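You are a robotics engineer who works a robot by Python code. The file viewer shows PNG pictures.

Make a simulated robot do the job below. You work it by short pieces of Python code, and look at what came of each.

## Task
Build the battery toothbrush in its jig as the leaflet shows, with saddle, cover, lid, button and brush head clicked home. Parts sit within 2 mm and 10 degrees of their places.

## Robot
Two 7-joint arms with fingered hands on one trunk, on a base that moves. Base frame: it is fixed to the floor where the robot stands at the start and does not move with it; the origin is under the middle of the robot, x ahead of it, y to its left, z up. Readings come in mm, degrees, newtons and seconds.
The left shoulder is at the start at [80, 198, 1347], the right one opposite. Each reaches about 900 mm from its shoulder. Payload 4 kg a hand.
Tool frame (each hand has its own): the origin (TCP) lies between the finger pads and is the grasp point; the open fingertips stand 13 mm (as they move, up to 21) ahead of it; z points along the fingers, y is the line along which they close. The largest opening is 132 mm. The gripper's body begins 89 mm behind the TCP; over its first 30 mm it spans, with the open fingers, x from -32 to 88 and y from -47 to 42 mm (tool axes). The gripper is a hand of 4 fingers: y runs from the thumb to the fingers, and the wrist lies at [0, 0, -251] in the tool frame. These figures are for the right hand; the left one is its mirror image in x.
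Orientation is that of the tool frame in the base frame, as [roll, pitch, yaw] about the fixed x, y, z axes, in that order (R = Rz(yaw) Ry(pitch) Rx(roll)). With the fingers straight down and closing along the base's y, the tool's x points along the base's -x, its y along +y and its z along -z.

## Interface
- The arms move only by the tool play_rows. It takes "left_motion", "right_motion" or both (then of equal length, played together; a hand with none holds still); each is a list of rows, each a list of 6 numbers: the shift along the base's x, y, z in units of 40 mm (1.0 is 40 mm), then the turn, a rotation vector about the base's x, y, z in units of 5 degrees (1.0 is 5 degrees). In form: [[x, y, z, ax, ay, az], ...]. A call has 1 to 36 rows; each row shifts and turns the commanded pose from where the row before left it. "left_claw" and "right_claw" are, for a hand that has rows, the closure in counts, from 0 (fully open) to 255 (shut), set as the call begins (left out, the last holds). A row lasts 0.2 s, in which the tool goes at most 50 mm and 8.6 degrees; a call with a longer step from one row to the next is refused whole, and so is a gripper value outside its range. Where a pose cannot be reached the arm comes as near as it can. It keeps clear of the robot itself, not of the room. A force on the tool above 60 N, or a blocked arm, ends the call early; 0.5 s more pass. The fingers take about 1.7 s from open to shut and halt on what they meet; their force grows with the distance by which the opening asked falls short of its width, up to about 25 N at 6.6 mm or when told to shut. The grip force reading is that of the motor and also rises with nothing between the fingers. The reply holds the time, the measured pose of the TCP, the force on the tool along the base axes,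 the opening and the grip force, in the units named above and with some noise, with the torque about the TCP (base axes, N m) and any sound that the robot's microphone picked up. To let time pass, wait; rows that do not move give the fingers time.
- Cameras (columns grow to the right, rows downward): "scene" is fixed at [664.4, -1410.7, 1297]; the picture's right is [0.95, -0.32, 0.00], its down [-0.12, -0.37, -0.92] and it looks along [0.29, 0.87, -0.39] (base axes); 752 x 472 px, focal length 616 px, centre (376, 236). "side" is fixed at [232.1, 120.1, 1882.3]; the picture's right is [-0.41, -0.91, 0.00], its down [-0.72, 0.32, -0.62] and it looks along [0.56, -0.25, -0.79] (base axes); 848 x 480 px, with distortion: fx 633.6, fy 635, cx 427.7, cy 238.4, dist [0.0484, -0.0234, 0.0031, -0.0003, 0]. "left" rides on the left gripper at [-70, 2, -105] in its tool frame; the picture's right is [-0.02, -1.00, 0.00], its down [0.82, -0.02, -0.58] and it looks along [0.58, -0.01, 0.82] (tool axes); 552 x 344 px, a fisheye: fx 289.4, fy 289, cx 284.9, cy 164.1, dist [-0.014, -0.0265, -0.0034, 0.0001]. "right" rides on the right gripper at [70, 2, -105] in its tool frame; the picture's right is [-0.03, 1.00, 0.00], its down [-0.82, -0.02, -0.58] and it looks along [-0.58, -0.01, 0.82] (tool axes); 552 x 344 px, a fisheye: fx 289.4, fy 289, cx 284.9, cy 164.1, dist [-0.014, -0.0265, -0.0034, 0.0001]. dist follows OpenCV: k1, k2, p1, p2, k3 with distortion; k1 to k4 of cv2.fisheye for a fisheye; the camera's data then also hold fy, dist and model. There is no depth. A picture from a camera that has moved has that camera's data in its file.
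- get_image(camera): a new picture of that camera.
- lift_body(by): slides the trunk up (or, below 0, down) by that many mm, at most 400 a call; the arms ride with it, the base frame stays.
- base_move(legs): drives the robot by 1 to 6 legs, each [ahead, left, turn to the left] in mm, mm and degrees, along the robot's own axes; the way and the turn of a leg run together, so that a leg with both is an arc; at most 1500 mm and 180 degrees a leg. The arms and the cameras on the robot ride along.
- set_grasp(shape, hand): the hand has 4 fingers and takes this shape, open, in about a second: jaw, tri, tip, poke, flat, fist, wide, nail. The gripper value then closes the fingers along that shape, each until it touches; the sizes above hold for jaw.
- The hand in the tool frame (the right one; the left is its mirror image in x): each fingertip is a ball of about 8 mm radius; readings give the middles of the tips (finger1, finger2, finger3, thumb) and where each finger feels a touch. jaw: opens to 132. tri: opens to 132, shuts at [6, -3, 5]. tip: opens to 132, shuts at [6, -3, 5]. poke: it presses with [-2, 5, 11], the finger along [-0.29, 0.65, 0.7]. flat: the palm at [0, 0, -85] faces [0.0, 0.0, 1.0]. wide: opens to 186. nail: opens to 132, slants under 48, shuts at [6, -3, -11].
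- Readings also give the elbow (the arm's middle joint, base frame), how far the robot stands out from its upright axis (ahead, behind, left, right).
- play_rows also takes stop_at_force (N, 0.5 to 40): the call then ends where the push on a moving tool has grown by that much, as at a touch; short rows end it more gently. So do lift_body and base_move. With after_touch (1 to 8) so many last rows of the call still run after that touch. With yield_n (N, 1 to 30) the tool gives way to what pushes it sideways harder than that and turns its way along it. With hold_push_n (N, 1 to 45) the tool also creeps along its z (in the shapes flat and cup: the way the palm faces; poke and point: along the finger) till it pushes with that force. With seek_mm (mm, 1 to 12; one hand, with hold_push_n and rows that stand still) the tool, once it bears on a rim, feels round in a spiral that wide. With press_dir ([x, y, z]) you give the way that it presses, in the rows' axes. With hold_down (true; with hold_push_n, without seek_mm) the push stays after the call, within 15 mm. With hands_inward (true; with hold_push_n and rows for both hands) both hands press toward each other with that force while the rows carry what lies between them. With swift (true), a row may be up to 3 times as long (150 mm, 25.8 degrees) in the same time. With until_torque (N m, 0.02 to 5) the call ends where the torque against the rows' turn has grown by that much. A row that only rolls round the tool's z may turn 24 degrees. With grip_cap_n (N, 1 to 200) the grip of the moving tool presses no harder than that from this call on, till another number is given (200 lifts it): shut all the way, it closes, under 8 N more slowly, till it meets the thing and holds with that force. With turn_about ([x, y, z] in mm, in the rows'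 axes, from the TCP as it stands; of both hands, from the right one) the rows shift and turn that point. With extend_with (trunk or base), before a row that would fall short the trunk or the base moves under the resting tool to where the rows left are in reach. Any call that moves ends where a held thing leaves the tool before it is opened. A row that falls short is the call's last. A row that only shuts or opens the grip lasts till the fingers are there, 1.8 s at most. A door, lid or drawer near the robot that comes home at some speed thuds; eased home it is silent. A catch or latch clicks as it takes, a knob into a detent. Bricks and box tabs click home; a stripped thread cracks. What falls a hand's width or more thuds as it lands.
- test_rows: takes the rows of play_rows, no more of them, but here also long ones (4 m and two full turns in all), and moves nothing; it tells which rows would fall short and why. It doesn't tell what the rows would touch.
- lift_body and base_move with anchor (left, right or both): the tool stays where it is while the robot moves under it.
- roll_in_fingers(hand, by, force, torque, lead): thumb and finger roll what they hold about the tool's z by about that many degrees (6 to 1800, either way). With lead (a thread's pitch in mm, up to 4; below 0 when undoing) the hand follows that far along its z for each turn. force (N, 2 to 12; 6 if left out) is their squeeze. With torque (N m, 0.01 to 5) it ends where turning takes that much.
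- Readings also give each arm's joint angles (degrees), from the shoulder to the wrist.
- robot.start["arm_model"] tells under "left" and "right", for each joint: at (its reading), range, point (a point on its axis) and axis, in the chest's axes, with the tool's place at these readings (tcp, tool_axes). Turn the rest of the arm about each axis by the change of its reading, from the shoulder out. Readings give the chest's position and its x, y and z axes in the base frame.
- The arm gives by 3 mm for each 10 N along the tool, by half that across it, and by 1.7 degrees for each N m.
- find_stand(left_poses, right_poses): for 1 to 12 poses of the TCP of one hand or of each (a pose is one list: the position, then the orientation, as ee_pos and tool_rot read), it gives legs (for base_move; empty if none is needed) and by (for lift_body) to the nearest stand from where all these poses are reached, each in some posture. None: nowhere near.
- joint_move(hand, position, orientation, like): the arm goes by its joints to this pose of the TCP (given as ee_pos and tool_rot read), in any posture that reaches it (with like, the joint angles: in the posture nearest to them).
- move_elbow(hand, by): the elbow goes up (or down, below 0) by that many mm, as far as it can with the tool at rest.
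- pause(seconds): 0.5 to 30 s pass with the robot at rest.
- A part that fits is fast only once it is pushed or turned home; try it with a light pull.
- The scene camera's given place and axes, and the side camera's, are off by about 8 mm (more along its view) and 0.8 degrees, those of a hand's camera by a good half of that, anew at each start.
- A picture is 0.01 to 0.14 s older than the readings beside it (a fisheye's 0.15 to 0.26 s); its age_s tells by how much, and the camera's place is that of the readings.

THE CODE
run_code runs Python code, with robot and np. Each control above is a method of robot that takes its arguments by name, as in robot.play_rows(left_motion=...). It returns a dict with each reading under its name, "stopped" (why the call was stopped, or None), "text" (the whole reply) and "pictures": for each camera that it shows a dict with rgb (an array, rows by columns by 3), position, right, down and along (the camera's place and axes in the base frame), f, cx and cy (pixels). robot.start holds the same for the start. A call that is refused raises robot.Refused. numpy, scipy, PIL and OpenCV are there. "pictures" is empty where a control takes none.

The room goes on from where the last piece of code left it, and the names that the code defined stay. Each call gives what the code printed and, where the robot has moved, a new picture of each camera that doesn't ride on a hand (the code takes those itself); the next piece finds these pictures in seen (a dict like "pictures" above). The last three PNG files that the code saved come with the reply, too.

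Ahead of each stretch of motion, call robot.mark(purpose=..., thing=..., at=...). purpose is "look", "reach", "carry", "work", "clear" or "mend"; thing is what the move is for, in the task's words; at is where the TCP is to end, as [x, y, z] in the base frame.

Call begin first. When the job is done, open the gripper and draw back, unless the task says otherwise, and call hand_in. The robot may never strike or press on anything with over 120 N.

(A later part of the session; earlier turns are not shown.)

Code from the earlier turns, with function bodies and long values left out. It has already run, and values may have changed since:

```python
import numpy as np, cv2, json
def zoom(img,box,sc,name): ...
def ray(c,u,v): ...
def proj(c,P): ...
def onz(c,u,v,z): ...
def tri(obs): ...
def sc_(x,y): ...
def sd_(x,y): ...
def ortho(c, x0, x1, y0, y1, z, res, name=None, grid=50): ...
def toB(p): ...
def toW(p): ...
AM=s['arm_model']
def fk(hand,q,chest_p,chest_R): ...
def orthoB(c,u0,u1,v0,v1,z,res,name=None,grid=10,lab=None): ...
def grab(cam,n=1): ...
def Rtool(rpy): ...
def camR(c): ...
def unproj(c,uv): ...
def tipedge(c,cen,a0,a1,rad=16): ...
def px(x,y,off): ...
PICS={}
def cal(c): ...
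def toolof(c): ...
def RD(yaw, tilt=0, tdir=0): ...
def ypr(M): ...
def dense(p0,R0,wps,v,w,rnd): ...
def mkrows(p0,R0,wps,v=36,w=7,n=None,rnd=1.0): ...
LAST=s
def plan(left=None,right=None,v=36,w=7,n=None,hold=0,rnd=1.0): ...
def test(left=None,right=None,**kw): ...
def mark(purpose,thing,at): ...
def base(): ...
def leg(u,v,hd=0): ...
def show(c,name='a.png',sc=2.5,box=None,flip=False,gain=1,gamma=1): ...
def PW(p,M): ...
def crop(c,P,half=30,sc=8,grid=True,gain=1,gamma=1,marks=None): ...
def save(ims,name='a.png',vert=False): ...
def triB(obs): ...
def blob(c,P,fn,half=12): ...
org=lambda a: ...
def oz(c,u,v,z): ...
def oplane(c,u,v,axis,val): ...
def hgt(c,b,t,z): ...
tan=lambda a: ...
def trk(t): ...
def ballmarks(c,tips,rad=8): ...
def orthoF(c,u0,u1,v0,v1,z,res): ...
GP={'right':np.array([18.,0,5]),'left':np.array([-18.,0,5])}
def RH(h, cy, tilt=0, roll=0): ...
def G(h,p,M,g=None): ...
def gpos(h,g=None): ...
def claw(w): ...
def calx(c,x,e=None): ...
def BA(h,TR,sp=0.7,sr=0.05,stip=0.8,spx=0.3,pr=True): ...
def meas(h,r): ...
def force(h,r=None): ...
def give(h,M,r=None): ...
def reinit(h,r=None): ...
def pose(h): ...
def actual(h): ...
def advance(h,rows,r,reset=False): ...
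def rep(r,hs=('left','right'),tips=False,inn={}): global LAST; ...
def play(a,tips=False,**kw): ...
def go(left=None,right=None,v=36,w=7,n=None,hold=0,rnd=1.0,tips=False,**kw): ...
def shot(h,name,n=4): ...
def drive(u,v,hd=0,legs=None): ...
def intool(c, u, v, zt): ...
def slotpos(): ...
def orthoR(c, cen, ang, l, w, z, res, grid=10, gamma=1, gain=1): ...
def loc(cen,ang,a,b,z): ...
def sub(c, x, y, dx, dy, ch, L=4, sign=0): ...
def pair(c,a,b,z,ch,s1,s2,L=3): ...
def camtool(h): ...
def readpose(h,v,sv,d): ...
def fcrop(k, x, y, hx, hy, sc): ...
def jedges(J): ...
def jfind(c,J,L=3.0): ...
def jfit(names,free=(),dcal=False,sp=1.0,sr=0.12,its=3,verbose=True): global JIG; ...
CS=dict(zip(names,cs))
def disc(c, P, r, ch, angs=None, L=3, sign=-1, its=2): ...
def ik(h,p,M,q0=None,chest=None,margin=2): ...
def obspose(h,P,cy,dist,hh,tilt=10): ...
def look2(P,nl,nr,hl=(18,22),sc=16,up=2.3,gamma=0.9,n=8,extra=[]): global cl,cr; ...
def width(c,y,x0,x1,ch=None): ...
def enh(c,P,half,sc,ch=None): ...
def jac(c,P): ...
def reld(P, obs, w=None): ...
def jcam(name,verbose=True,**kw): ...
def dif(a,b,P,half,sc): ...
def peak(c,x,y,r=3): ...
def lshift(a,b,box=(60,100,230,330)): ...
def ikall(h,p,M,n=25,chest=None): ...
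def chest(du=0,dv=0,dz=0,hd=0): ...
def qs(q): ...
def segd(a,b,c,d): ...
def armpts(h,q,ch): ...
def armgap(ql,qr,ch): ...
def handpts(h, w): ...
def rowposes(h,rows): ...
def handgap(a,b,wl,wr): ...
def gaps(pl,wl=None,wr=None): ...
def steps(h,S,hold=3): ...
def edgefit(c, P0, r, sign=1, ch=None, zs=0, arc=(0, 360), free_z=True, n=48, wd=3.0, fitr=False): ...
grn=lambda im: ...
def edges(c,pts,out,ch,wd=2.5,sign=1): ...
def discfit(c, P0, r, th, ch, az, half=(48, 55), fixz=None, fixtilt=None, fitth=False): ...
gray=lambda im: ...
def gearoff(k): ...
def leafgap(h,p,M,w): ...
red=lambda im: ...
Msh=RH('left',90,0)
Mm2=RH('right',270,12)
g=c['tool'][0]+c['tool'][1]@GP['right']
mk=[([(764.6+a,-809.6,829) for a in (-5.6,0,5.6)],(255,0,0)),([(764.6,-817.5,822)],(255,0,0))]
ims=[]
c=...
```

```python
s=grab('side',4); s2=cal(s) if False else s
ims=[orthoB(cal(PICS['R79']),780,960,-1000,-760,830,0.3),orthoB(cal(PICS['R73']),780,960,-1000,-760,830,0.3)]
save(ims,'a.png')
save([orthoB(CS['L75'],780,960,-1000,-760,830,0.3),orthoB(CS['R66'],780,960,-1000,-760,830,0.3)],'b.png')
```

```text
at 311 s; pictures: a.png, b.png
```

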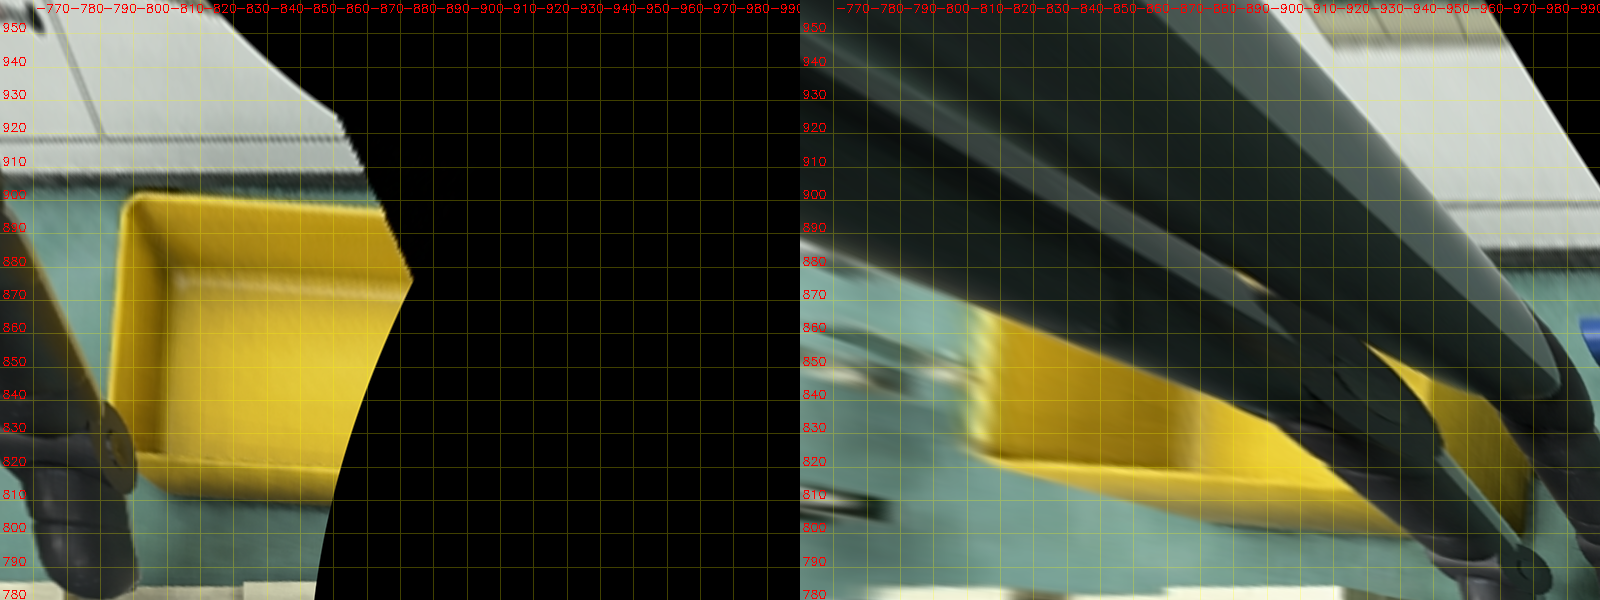

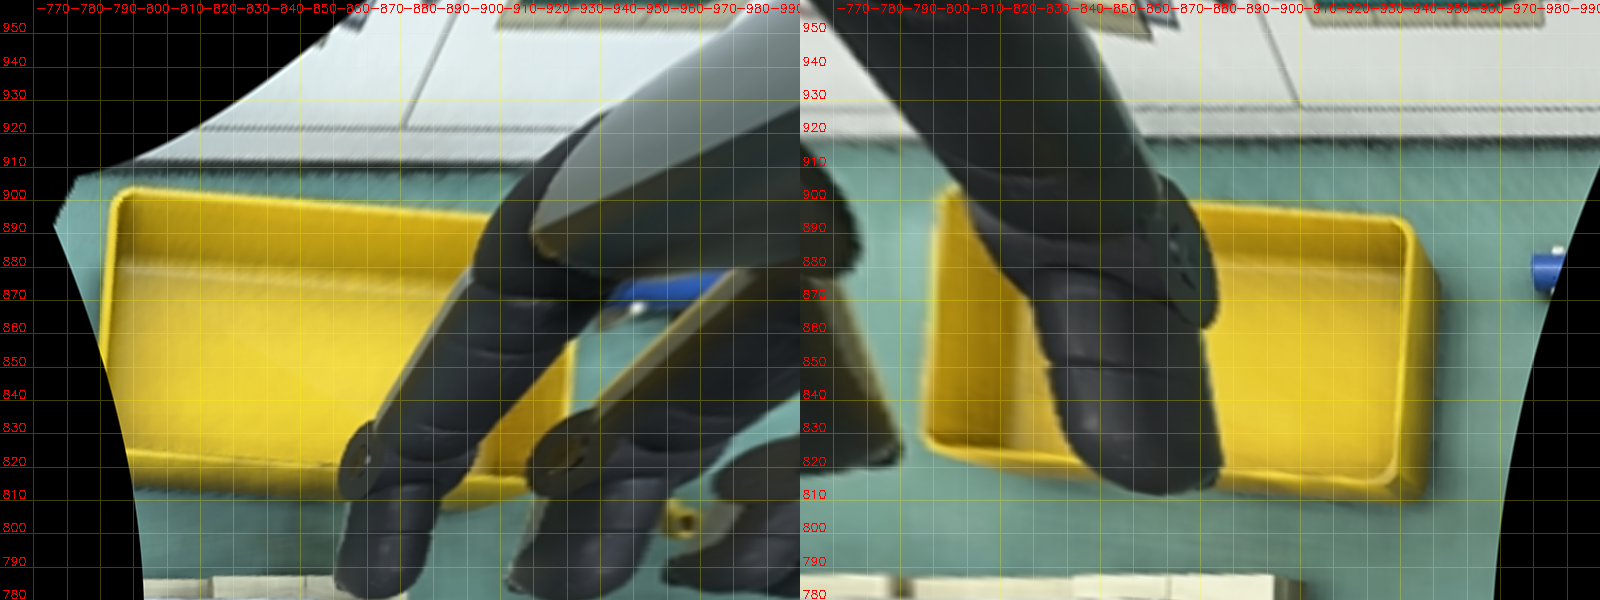

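```python
from matplotlib.path import Path as _P
```

```text
Traceback (most recent call last):
  File "code204", line 1, in <module>
    from matplotlib.path import Path as _P
ModuleNotFoundError: No module named 'matplotlib'
at 311 s; pictures: none, as the robot has not moved
```

```python
TRAY=np.array([(825,-793),(903,-797),(895,-940),(814,-935)],float)
def finepts(h,w):
    f=np.clip(w/132,0,1);S=np.array([(8,-11),(27,-14),(52,-35),(50,-60),(40,-85)],float)
    Y=S+np.array([(w/2,0),(w/2*0.85,0),(w*0.16,-w*0.05),(w*0.06,0),(0,0)]);r=np.array([8,10.5,11,11,11.]);pts=[]
    for x in (18,-18):
        for s in (1,-1):
            for i in range(4):
                for t in np.linspace(0,1,6,endpoint=False):
                    y,z=Y[i]+t*(Y[i+1]-Y[i]);pts.append((x,s*y,z,r[i]+t*(r[i+1]-r[i])))
    return np.array(pts)
def traygap(h,p,M,w):
    A=finepts(h,w);P=p+A[:,:3]@M.T
    d=np.array([-cv2.pointPolygonTest(TRAY.astype(np.float32),(float(a),float(b)),True) for a,b in P[:,:2]]).clip(0)
    return round(float((np.hypot(d,(P[:,2]-830).clip(0))-A[:,3]).min()),1)
RN=np.array([18,0,-3.1]);LK=np.array([813.6,-1011.7,800.])
for cy in (220,226,232,238):
    M=RH('right',cy,2);p,_=G('right',LK,M,RN);q,e=ik('right',p,M);print(cy,traygap('right',p,M,21),qs(q),round(e,2))
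q=None
for cy,P in ((232,LK),(200,(800,-970,860)),(170,(790,-930,860)),(140,(775,-880,860)),(102,(764.5,-837,850)),(102,(764.5,-837,825)),(90,(764.5,-837,825))):
    M=RH('right',cy,2);p,_=G('right',P,M,RN);q,e=ik('right',p,M,q);print(cy,qs(q),round(e,2))
print(AM['right']['range'])
```

```text
220 4.7    6  -16   46   79  130  137   -7 0.0
226 9.6    6  -16   47   78  130  136  -12 0.0
232 14.8    6  -17   47   78  131  136  -18 0.0
238 19.2    6  -18   49   77  131  136  -24 0.0
232    6  -17   47   78  131  136  -18 0.0
200    0  -21   56   81  116  154    6 0.0
170   -6  -18   50   88  108  161   35 0.0
140  -14  -22   52   88  106  162   71 0.0
102  -21  -22   51   88  105  162  116 0.0
102  -21  -19   42   92  112  155  123 0.0
90  -21  -18   41   93  109  158  132 0.0
[[-107.0, 107.0], [-66.0, 124.0], [-26.0, 95.0], [2.0, 147.0], [-164.0, 164.0], [-164.0, 164.0], [-172.0, 172.0]]
at 311 s; pictures: none, as the robot has not moved
```

```python
GP['right']=RN
Mk=RH('right',228,2)
wr=[G('right',(768,-850,866),RH('right',268,11)),G('right',(795,-965,862),RH('right',245,5)),G('right',(812,-1009,838),Mk),G('right',(813.2,-1011.4,815),Mk)]
wl=[G('left',(832.5,-611.3,807.4),Msh)]
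pl=plan(left=wl,right=wr,v=30,hold=3)
print(len(pl['right_motion']),robot.test_rows(**pl)['text'][:200])
print([traygap('right',*x,21) for x in rowposes('right',pl['right_motion'])])
mark('reach','shaft and link',(832.5,-611.3,807.4))
play(pl,right_claw=claw(15))
cl=shot('left','L89',6);cr=shot('right','R80',6)
save([cv2.resize(cl['rgb'],None,fx=2.6,fy=2.6,interpolation=cv2.INTER_CUBIC)],'a.png')
save([cv2.resize(cr['rgb'],None,fx=2.6,fy=2.6,interpolation=cv2.INTER_CUBIC)],'b.png')
```

```text
14 every row is in reach
left fingertips at the last pose, as now bent (base frame): [[923.0, -429.0, 815.0], [931.0, -464.0, 814.0], [966.0, -457.0, 816.0], [959.0, -421.0, 814.0]]
right fingertips at t
[31.3, 34.3, 35.8, 34.7, 33.6, 35.3, 31.6, 24.8, 17.5, 13.8, 13.2, 13.2, 13.2, 13.2]
t 313.4 stopped None []
  left G [ 833.21 -611.09  807.67] ypr [-90.    0.1  -0. ] inn [1.7, 0.5, 0.7] F [-0.2 -0.1  0.3] T [-0.03  0.03 -0.02] w 19.0 g 0.0 q [ -8 -15  50  73 128 138 -44] touch None
  right G [  814.71 -1011.2    813.84] ypr [-131.8    1.2    1.5] inn [2.1, 0.4, -1.8] F [ 0.2 -0.2 -0.3] T [ 0.01 -0.01  0.01] w 15.3 g 0.1 q [  5 -17  49  79 127 141 -17] touch None
at 313 s; pictures: scene, side, a.png, b.png
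```

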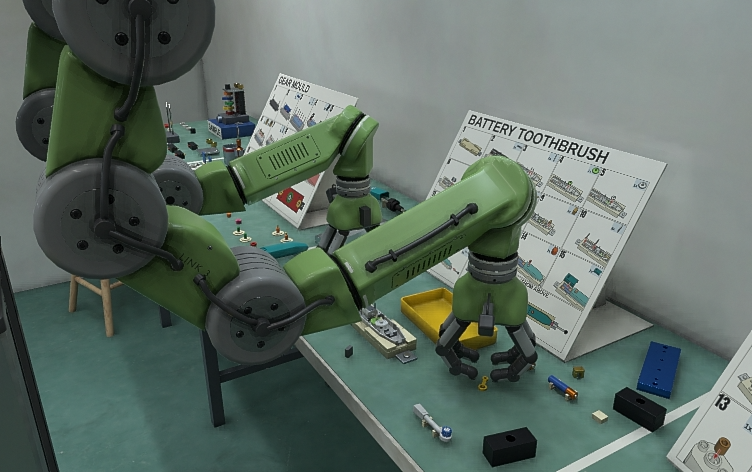

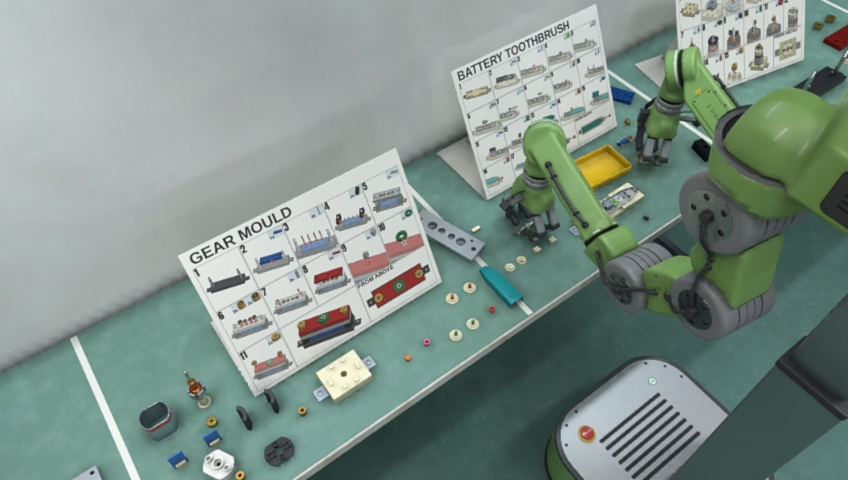

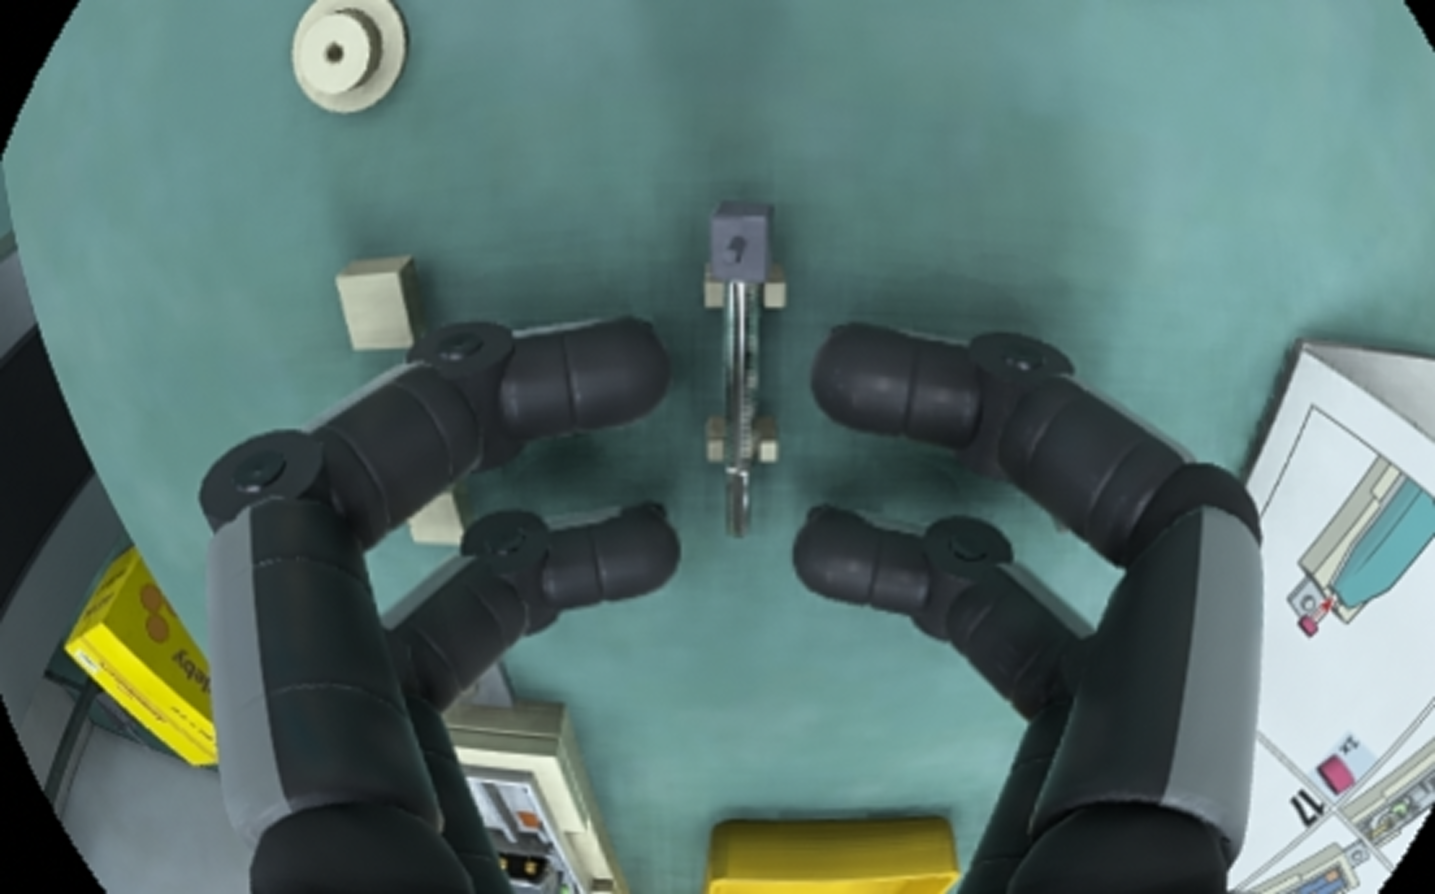

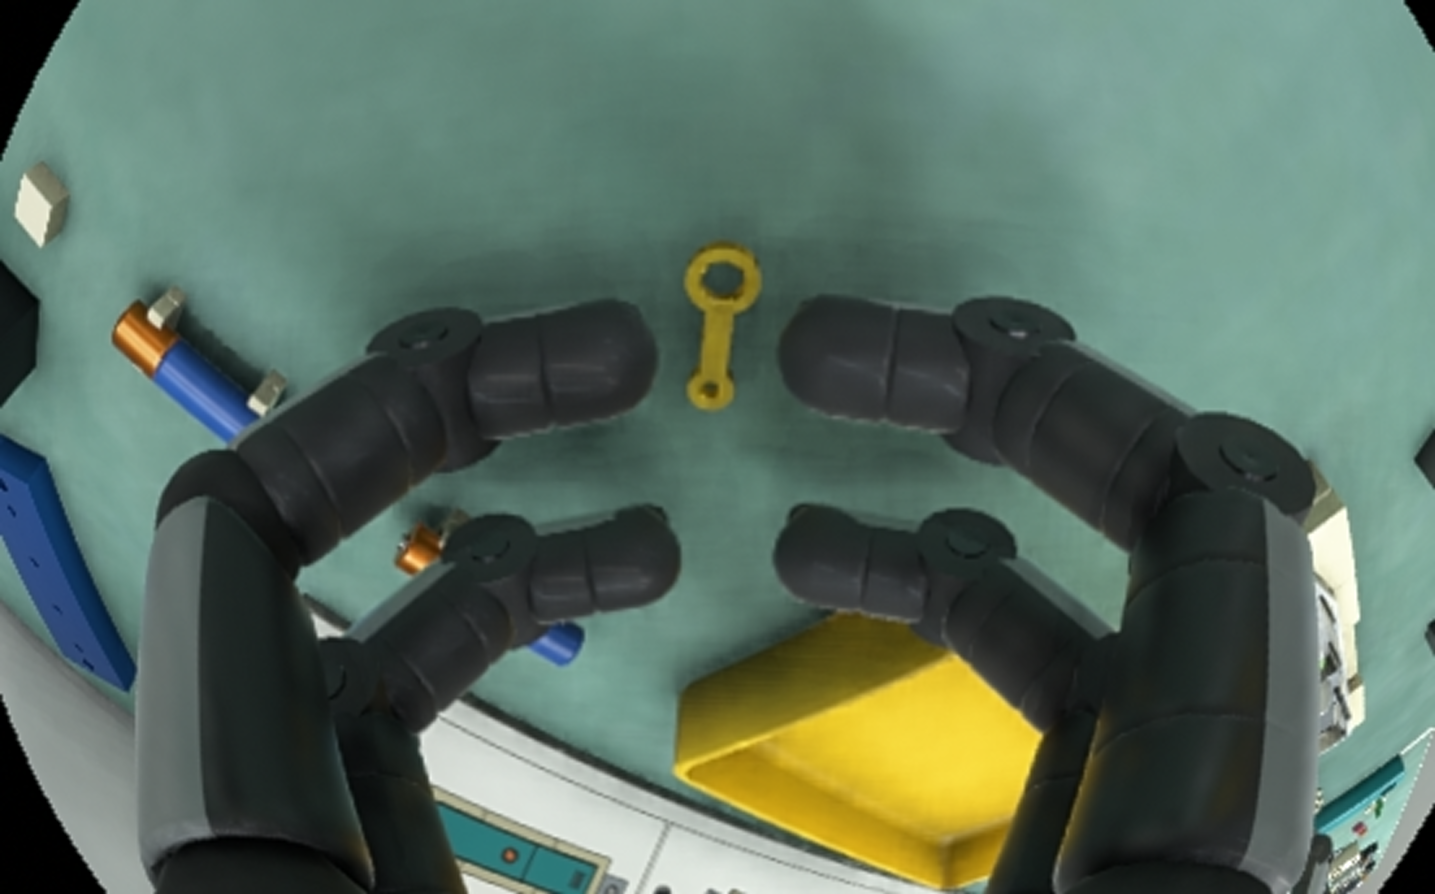

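```python
a,b=cal(PICS['L88']),cal(PICS['L89'])
save([crop(a,(832.5,-620,808),(22,72),6),crop(b,(832.5,-620,808),(22,72),6)],'a.png')
ims=[orthoR(c,(832.5,-620),90,(-35,35),(-12,12),807.5,0.08,grid=5) for c in (a,b)]
save(ims,'b.png')
```

```text
crop origin 263 63 scale 6
crop origin 261 81 scale 6
at 313 s; pictures: a.png, b.png
```

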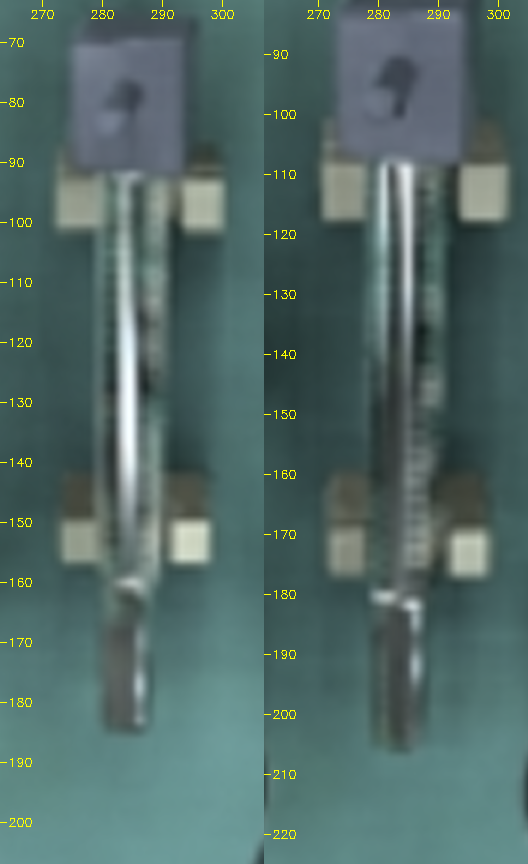

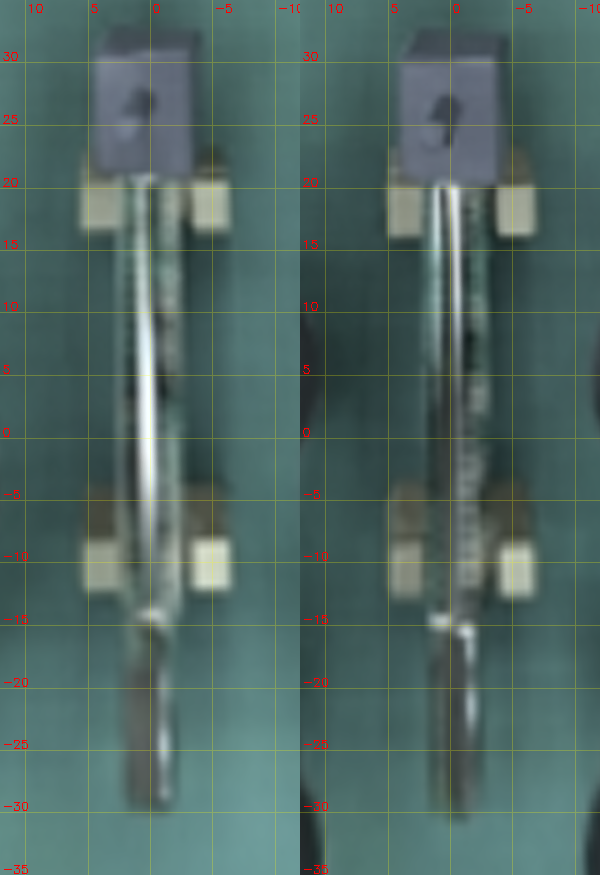

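```python
pL=G('left',(764.5,-874.5,822),Msh);pR=pose('right')
print(handgap(pL,pR,0,15))
ql,e=ik('left',*pL);print(qs(ql),e,armgap(ql,np.array(LAST['right_joint angles']),chest()))
for P,cy in (((815,-1040,850),228),((813,-1060,860),228),((800,-1050,870),228),((813,-1011,860),228),((813,-1011,800),228)):
    pR=G('right',P,RH('right',cy,2));qr,e=ik('right',*pR);print(P,round(handgap(pL,pR,0,5)),round(armgap(ql,qr,chest())))
c=cal(PICS['R80'])
save([orthoR(c,(813.6,-1011.7),40,(-10,28),(-12,12),802,0.05,grid=5)],'a.png')
```

```text
19.274139821604926
 -46    2   40   66  126  139   -8 0.00017769120823667912 105.56657549752333
(815, -1040, 850) 47 129
(813, -1060, 860) 64 145
(800, -1050, 870) 53 140
(813, -1011, 860) 16 106
(813, -1011, 800) 20 106
at 313 s; pictures: a.png
```

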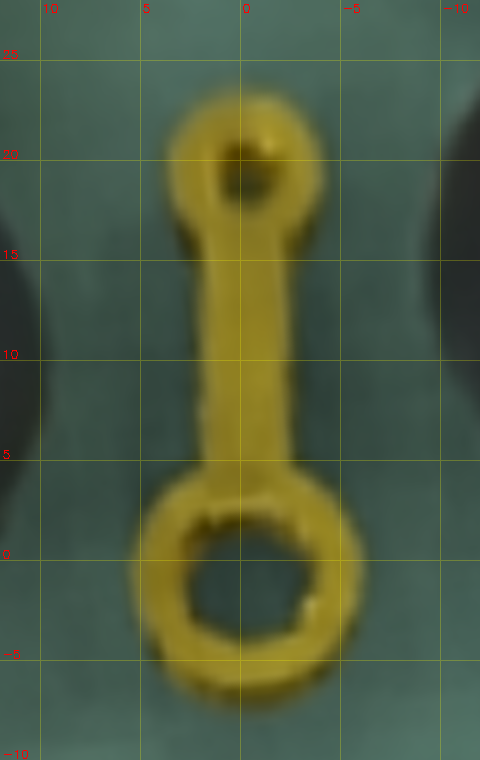

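```python
LK=np.array([813.4,-1012.3,800.])
pl=plan(left=[G('left',(833.0,-611.1,806.7),Msh)],right=[G('right',LK+[0,0,3.2],Mk)],v=4,hold=3)
mark('reach','link',LK)
play(pl)
cr=shot('right','R81',6)
g=gpos('right');M=actual('right')[1]
mk=[([g+M@[0,y,0] for y in (-10.8,0,10.8)],(255,0,0)),([[g[0],g[1],802]],(0,255,255))]
save([crop(cr,LK+[4,4,2],(50,45),9,marks=mk),orthoR(cr,LK,48,(-10,28),(-15,15),802,38/810,grid=5)[:810]],'a.png')
```

```text
t 315.1 stopped None []
  left G [ 833.02 -611.14  806.97] ypr [-90.   0.  -0.] inn [0.0, -0.1, 0.9] F [-0.1 -0.1 -0.1] T [ 0.01 -0.02  0.  ] w 19.0 g 0.1 q [ -8 -15  50  73 128 138 -44] touch None
  right G [  812.73 -1012.11   803.44] ypr [-132.1    1.3    1.5] inn [-1.6, 0.4, 0.5] F [0.2 0.  0.1] T [-0.01 -0.01 -0.02] w 15.3 g 0.1 q [  6 -16  47  79 129 138 -15] touch None
crop origin 225 94 scale 9
at 315 s; pictures: scene, side, a.png
```

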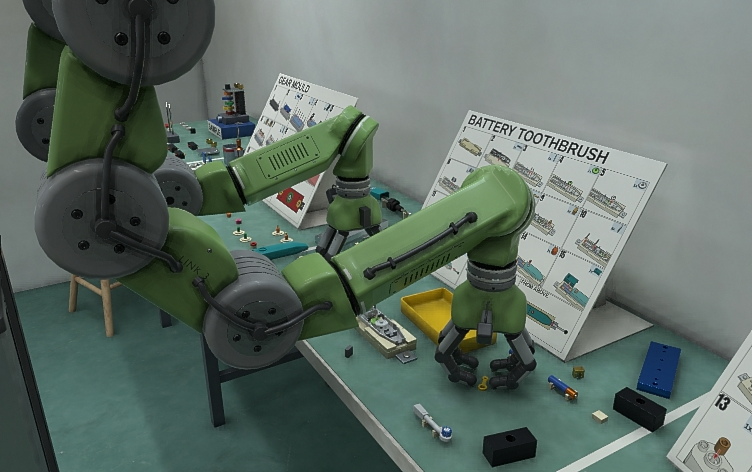

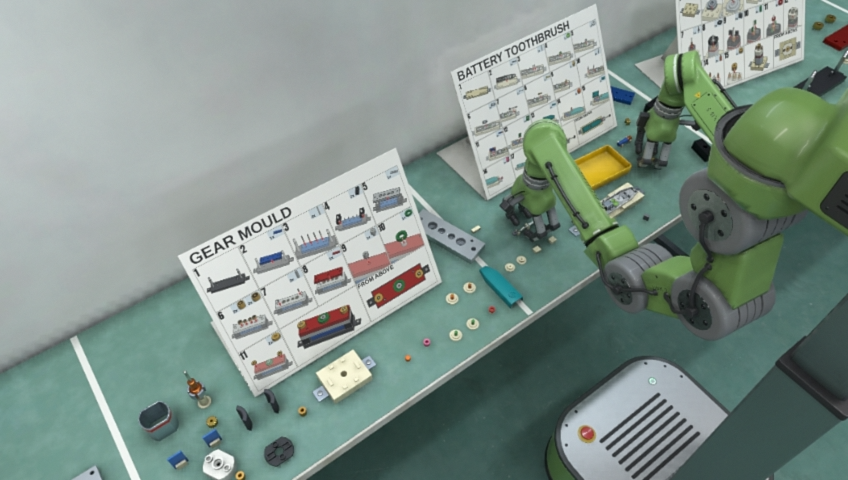

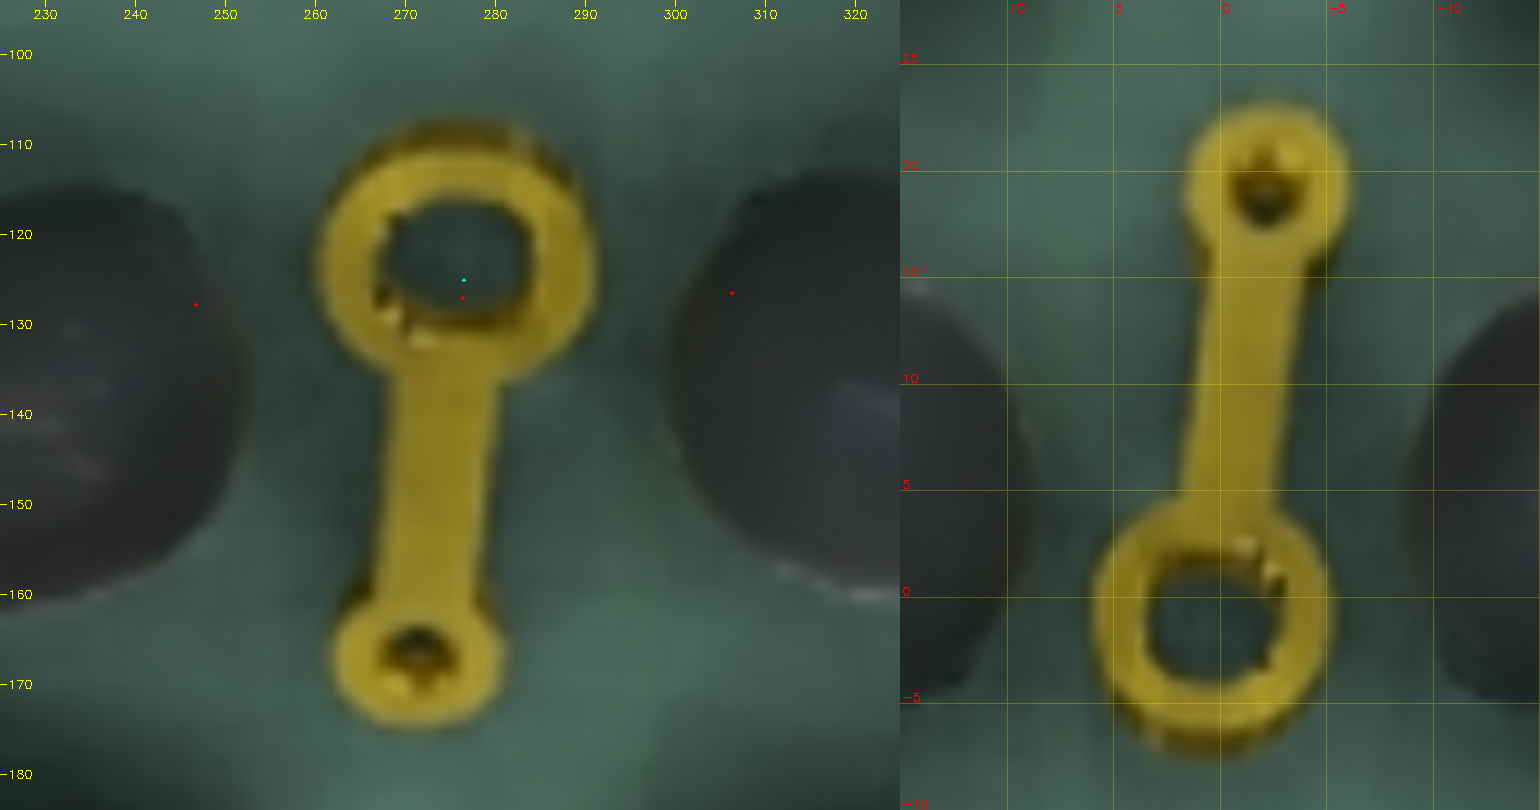

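```python
reinit('right',LAST)
g=gpos('right')
pl=plan(right=[G('right',(812.7,-1012.3,801.5),Mk)],v=2)
pl['right_motion']+=steps('right',[[0,0,-0.8]]*4,0)['right_motion']
play(pl,stop_at_force=2)
r=play(steps('right',[],4),right_claw=255,grip_cap_n=6,hold_push_n=3,tips=True);reinit('right',r)
r=play(steps('left',[],4),left_claw=255,grip_cap_n=7,tips=True)
cl=shot('left','L90',4);cr=shot('right','R82',4)
save([crop(cl,(832.5,-615,808),(50,72),6),crop(cr,LK+[6,6,2],(50,72),6)],'a.png')
```

```text
t 317.3 stopped stopped in row 7 (right hand): the force on the tool changed by as much as was asked; the commanded pose now lies on the row's line, as far along as the tool got ["stopped in row 7 (right hand): the force on the tool changed by as much as was asked; the commanded pose now lies on the row's line, as far along as the tool got"]
  right G [  812.7  -1012.18   799.81] ypr [-132.2    1.9    1.6] inn ([0.1, 0.1, 1.7], 'reset') F [ 0.6 -0.1  0.3] T [-0.04  0.01  0.03] w 15.3 g 0.0 q [  6 -17  46  80 130 137 -14] touch None
t 319.1 stopped None []
  right G [  813.35 -1012.91   799.85] ypr [-132.2    1.7    1.5] inn ([0.7, -0.8, -1.1], 'reset') F [-0.4  0.3  3.6] T [-0.02  0.04  0.01] w 2.6 g 5.9 q [  6 -16  46  80 130 137 -14] touch [[16.9, 5.2, -4.6], None, None, [19.3, -5.7, -5.2]]
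   tips [[18.8, 9.8, -11.8], [-17.9, 5.6, -12.4], [-17.8, -6.2, -12.2], [18.0, -10.9, -11.3]]
t 320.6 stopped None []
  left G [ 833.02 -611.14  806.97] ypr [-90.   0.  -0.] inn [-0.1, -0.0, 0.7] F [-0.1 -0.   0.3] T [0.01 0.03 0.02] w 0.1 g 6.7 q [ -8 -15  50  73 128 138 -44] touch [[-15.2, 0.9, -4.5], [19.5, 0.8, -3.9], [15.9, -2.8, -3.2], [-15.2, -2.4, -4.8]]
   tips [[-17.5, 7.4, -10.5], [17.7, 6.7, -10.2], [18.4, -7.9, -9.8], [-18.2, -8.6, -10.8]]
crop origin 234 72 scale 6
crop origin 227 79 scale 6
at 321 s; pictures: scene, side, a.png
```

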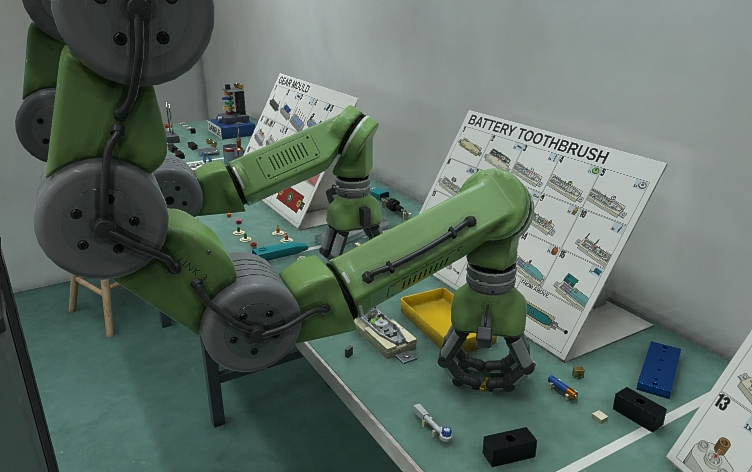

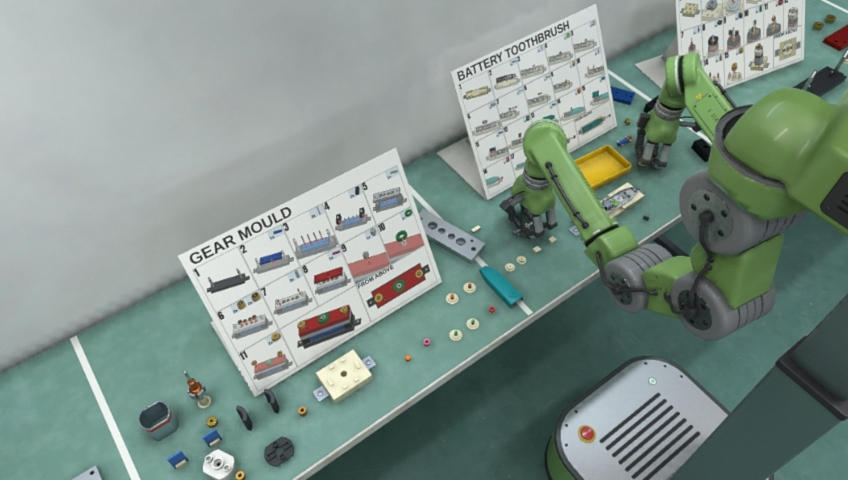

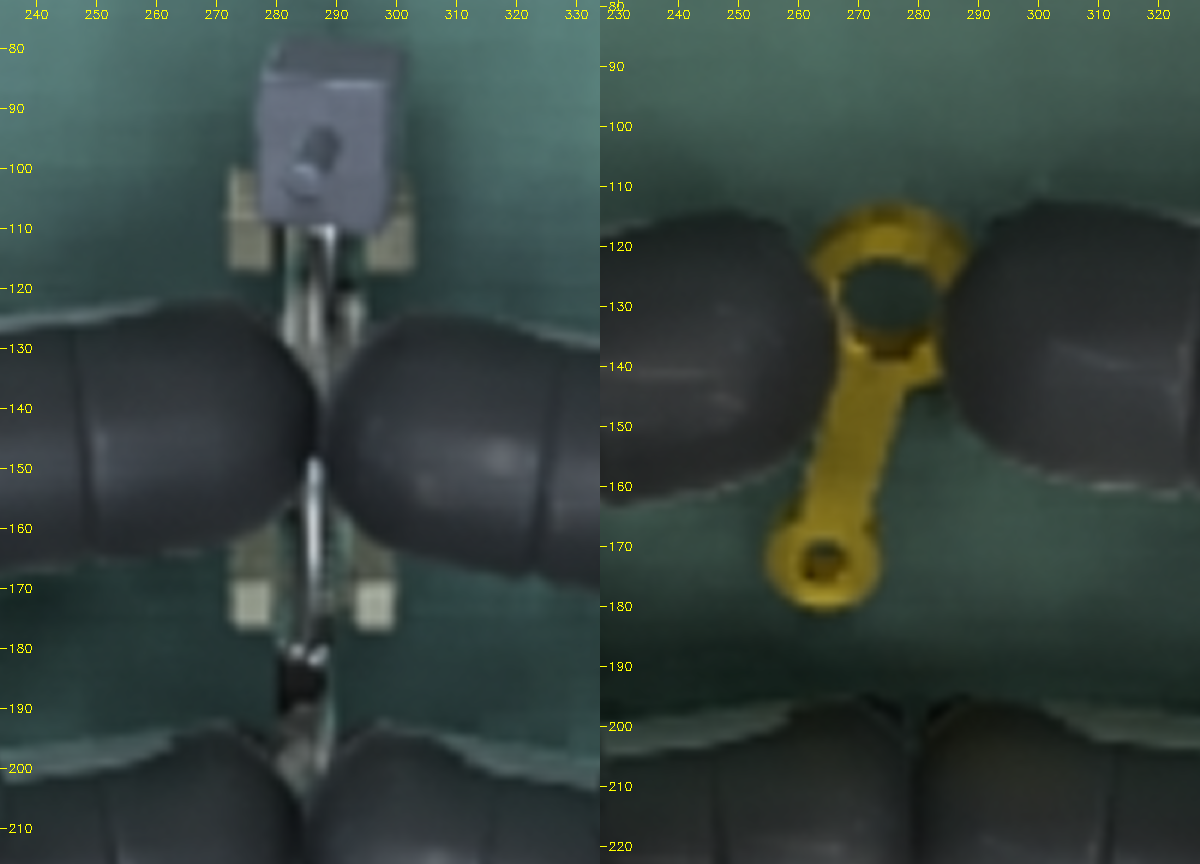

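```python
gl=gpos('left');gr=gpos('right')
wl=[G('left',gl+[0,0,38],Msh),G('left',(815,-680,858),Msh),G('left',(772,-840,858),Msh),G('left',(764.0,-874.0,846),Msh),G('left',(764.0,-874.0,836),Msh)]
wr=[G('right',gr+[0,0,35],Mk),G('right',(808,-1062,862),Mk)]
mark('carry','shaft',(764.0,-874.0,836))
play({**steps('left',[[0,0,3],[0,0,7]],0),**steps('right',[[0,0,3],[0,0,7]],0)},tips=True)
pl=plan(left=wl,right=wr,v=32,hold=3)
print(len(pl['left_motion']),robot.test_rows(**pl)['text'][:100],gaps(pl,0,5),[traygap('left',*x,0) for x in rowposes('left',pl['left_motion'])])
cl=shot('left','L91',3);cr=shot('right','R83',3)
save([crop(cl,(287,150),(50,72),6),crop(cr,(277,150),(50,72),6)],'a.png')
```

```text
t 321.6 stopped None []
  left G [ 833.26 -611.07  817.02] ypr [-90.    0.1  -0. ] inn [1.0, 0.3, 0.2] F [0.1 0.6 0.1] T [-0.01 -0.02  0.  ] w 0.1 g 7.0 q [ -8 -16  52  73 126 140 -46] touch [[-15.0, 0.3, -4.2], [19.1, 0.7, -3.0], [15.0, -3.2, -2.6], [-15.7, -2.8, -4.6]]
   tips [[-17.5, 7.4, -10.5], [17.7, 6.7, -10.2], [18.4, -7.9, -9.8], [-18.2, -8.6, -10.8]]
  right G [  812.77 -1012.88   809.22] ypr [-132.3    1.7    1.6] inn [-1.2, 0.1, 0.9] F [-0.  -0.1  0.8] T [0.   0.   0.01] w 2.1 g 6.1 q [  6 -17  47  80 129 139 -16] touch [[17.9, 4.2, -3.9], None, None, [19.0, -6.0, -4.1]]
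   tips [[18.0, 9.7, -9.6], [-17.9, 5.6, -12.4], [-17.8, -6.2, -12.2], [18.0, -10.9, -11.3]]
15 every row is in reach
left fingertips at the last pose, as now bent (base frame): [[921.0, -698.0, 8 [272, 265, 240, 212, 187, 164, 141, 119, 98, 78, 69, 68, 68, 68, 68] [136.1, 130.7, 108.0, 81.0, 55.4, 34.6, 28.8, 30.1, 30.9, 28.6, 22.6, 18.8, 18.8, 18.8, 18.8]
crop origin 237 78 scale 6
crop origin 227 78 scale 6
at 322 s; pictures: scene, side, a.png
```

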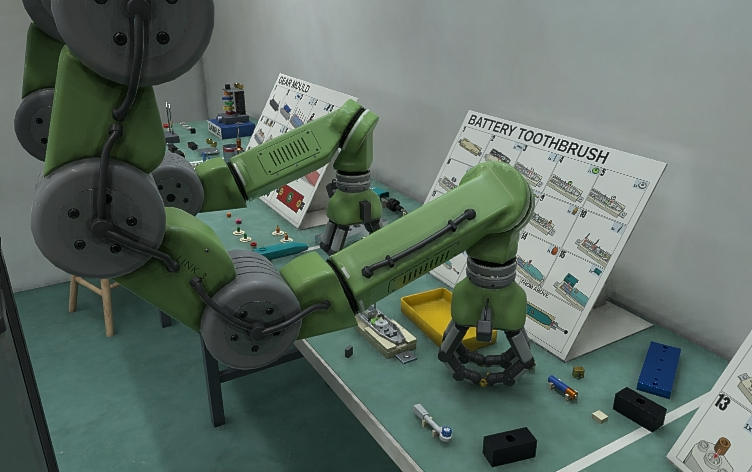

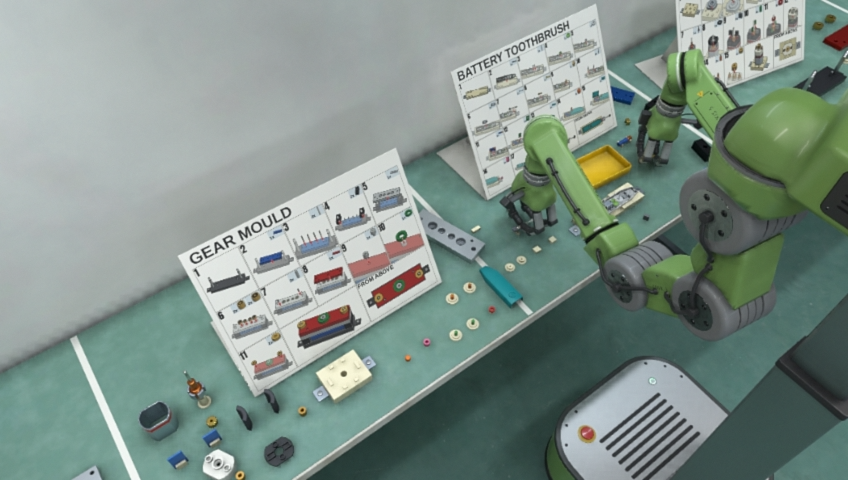

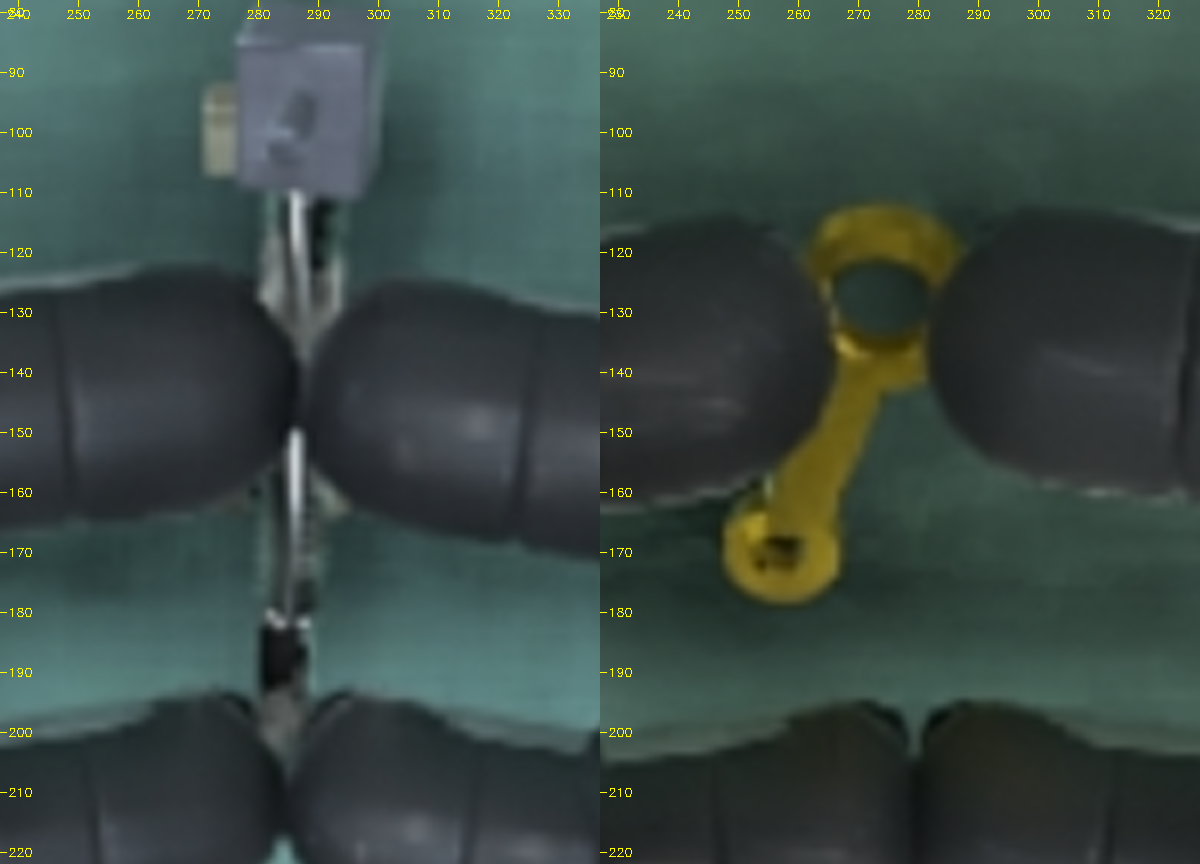

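```python
play(pl,tips=True)
shot('left','L92',6);cl=jcam('L92');cr=shot('right','R84',4)
g=cl['tool'][0]+cl['tool'][1]@GP['left'];print(g,ypr(cl['tool'][1]))
save([cv2.resize(cl['rgb'],None,fx=2.6,fy=2.6,interpolation=cv2.INTER_CUBIC)],'a.png')
save([crop(cl,(287,120),(50,72),6),crop(cr,(277,150),(50,72),6)],'b.png')
```

```text
t 325.4 stopped None []
  left G [ 763.59 -875.35  835.95] ypr [-90.1   0.1  -0. ] inn [-0.6, -1.9, -0.1] F [-0.   0.2 -0.2] T [-0.02 -0.02  0.02] w 0.1 g 7.4 q [-46   2  40  69 123 144 -12] touch [[-13.8, 1.7, -3.6], [17.8, 0.4, -4.0], [15.9, -2.9, -3.4], [-16.1, -3.0, -5.2]]
   tips [[-17.5, 7.4, -10.5], [17.7, 6.7, -10.2], [18.4, -7.9, -9.8], [-18.2, -8.6, -10.8]]
  right G [  808.39 -1061.91   861.86] ypr [-131.9    1.3    1.4] inn [0.9, 0.3, -0.4] F [ 0.1 -0.2  0.3] T [-0.02 -0.04 -0.01] w 2.1 g 5.8 q [ 13 -20  62  74 119 151 -33] touch [[16.9, 3.8, -2.7], None, None, [18.1, -5.5, -3.7]]
   tips [[18.5, 9.7, -9.9], [-17.9, 5.6, -12.4], [-17.8, -6.2, -12.2], [18.0, -10.9, -11.3]]
L92 n 25 rms 0.23 dp [-0.25  0.   -0.03] dr [ 0.01  0.01 -0.12]
[ 763.21 -875.34  835.91] [-90.18   0.12  -0.02]
crop origin 237 48 scale 6
crop origin 227 78 scale 6
at 325 s; pictures: scene, side, a.png, b.png
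```

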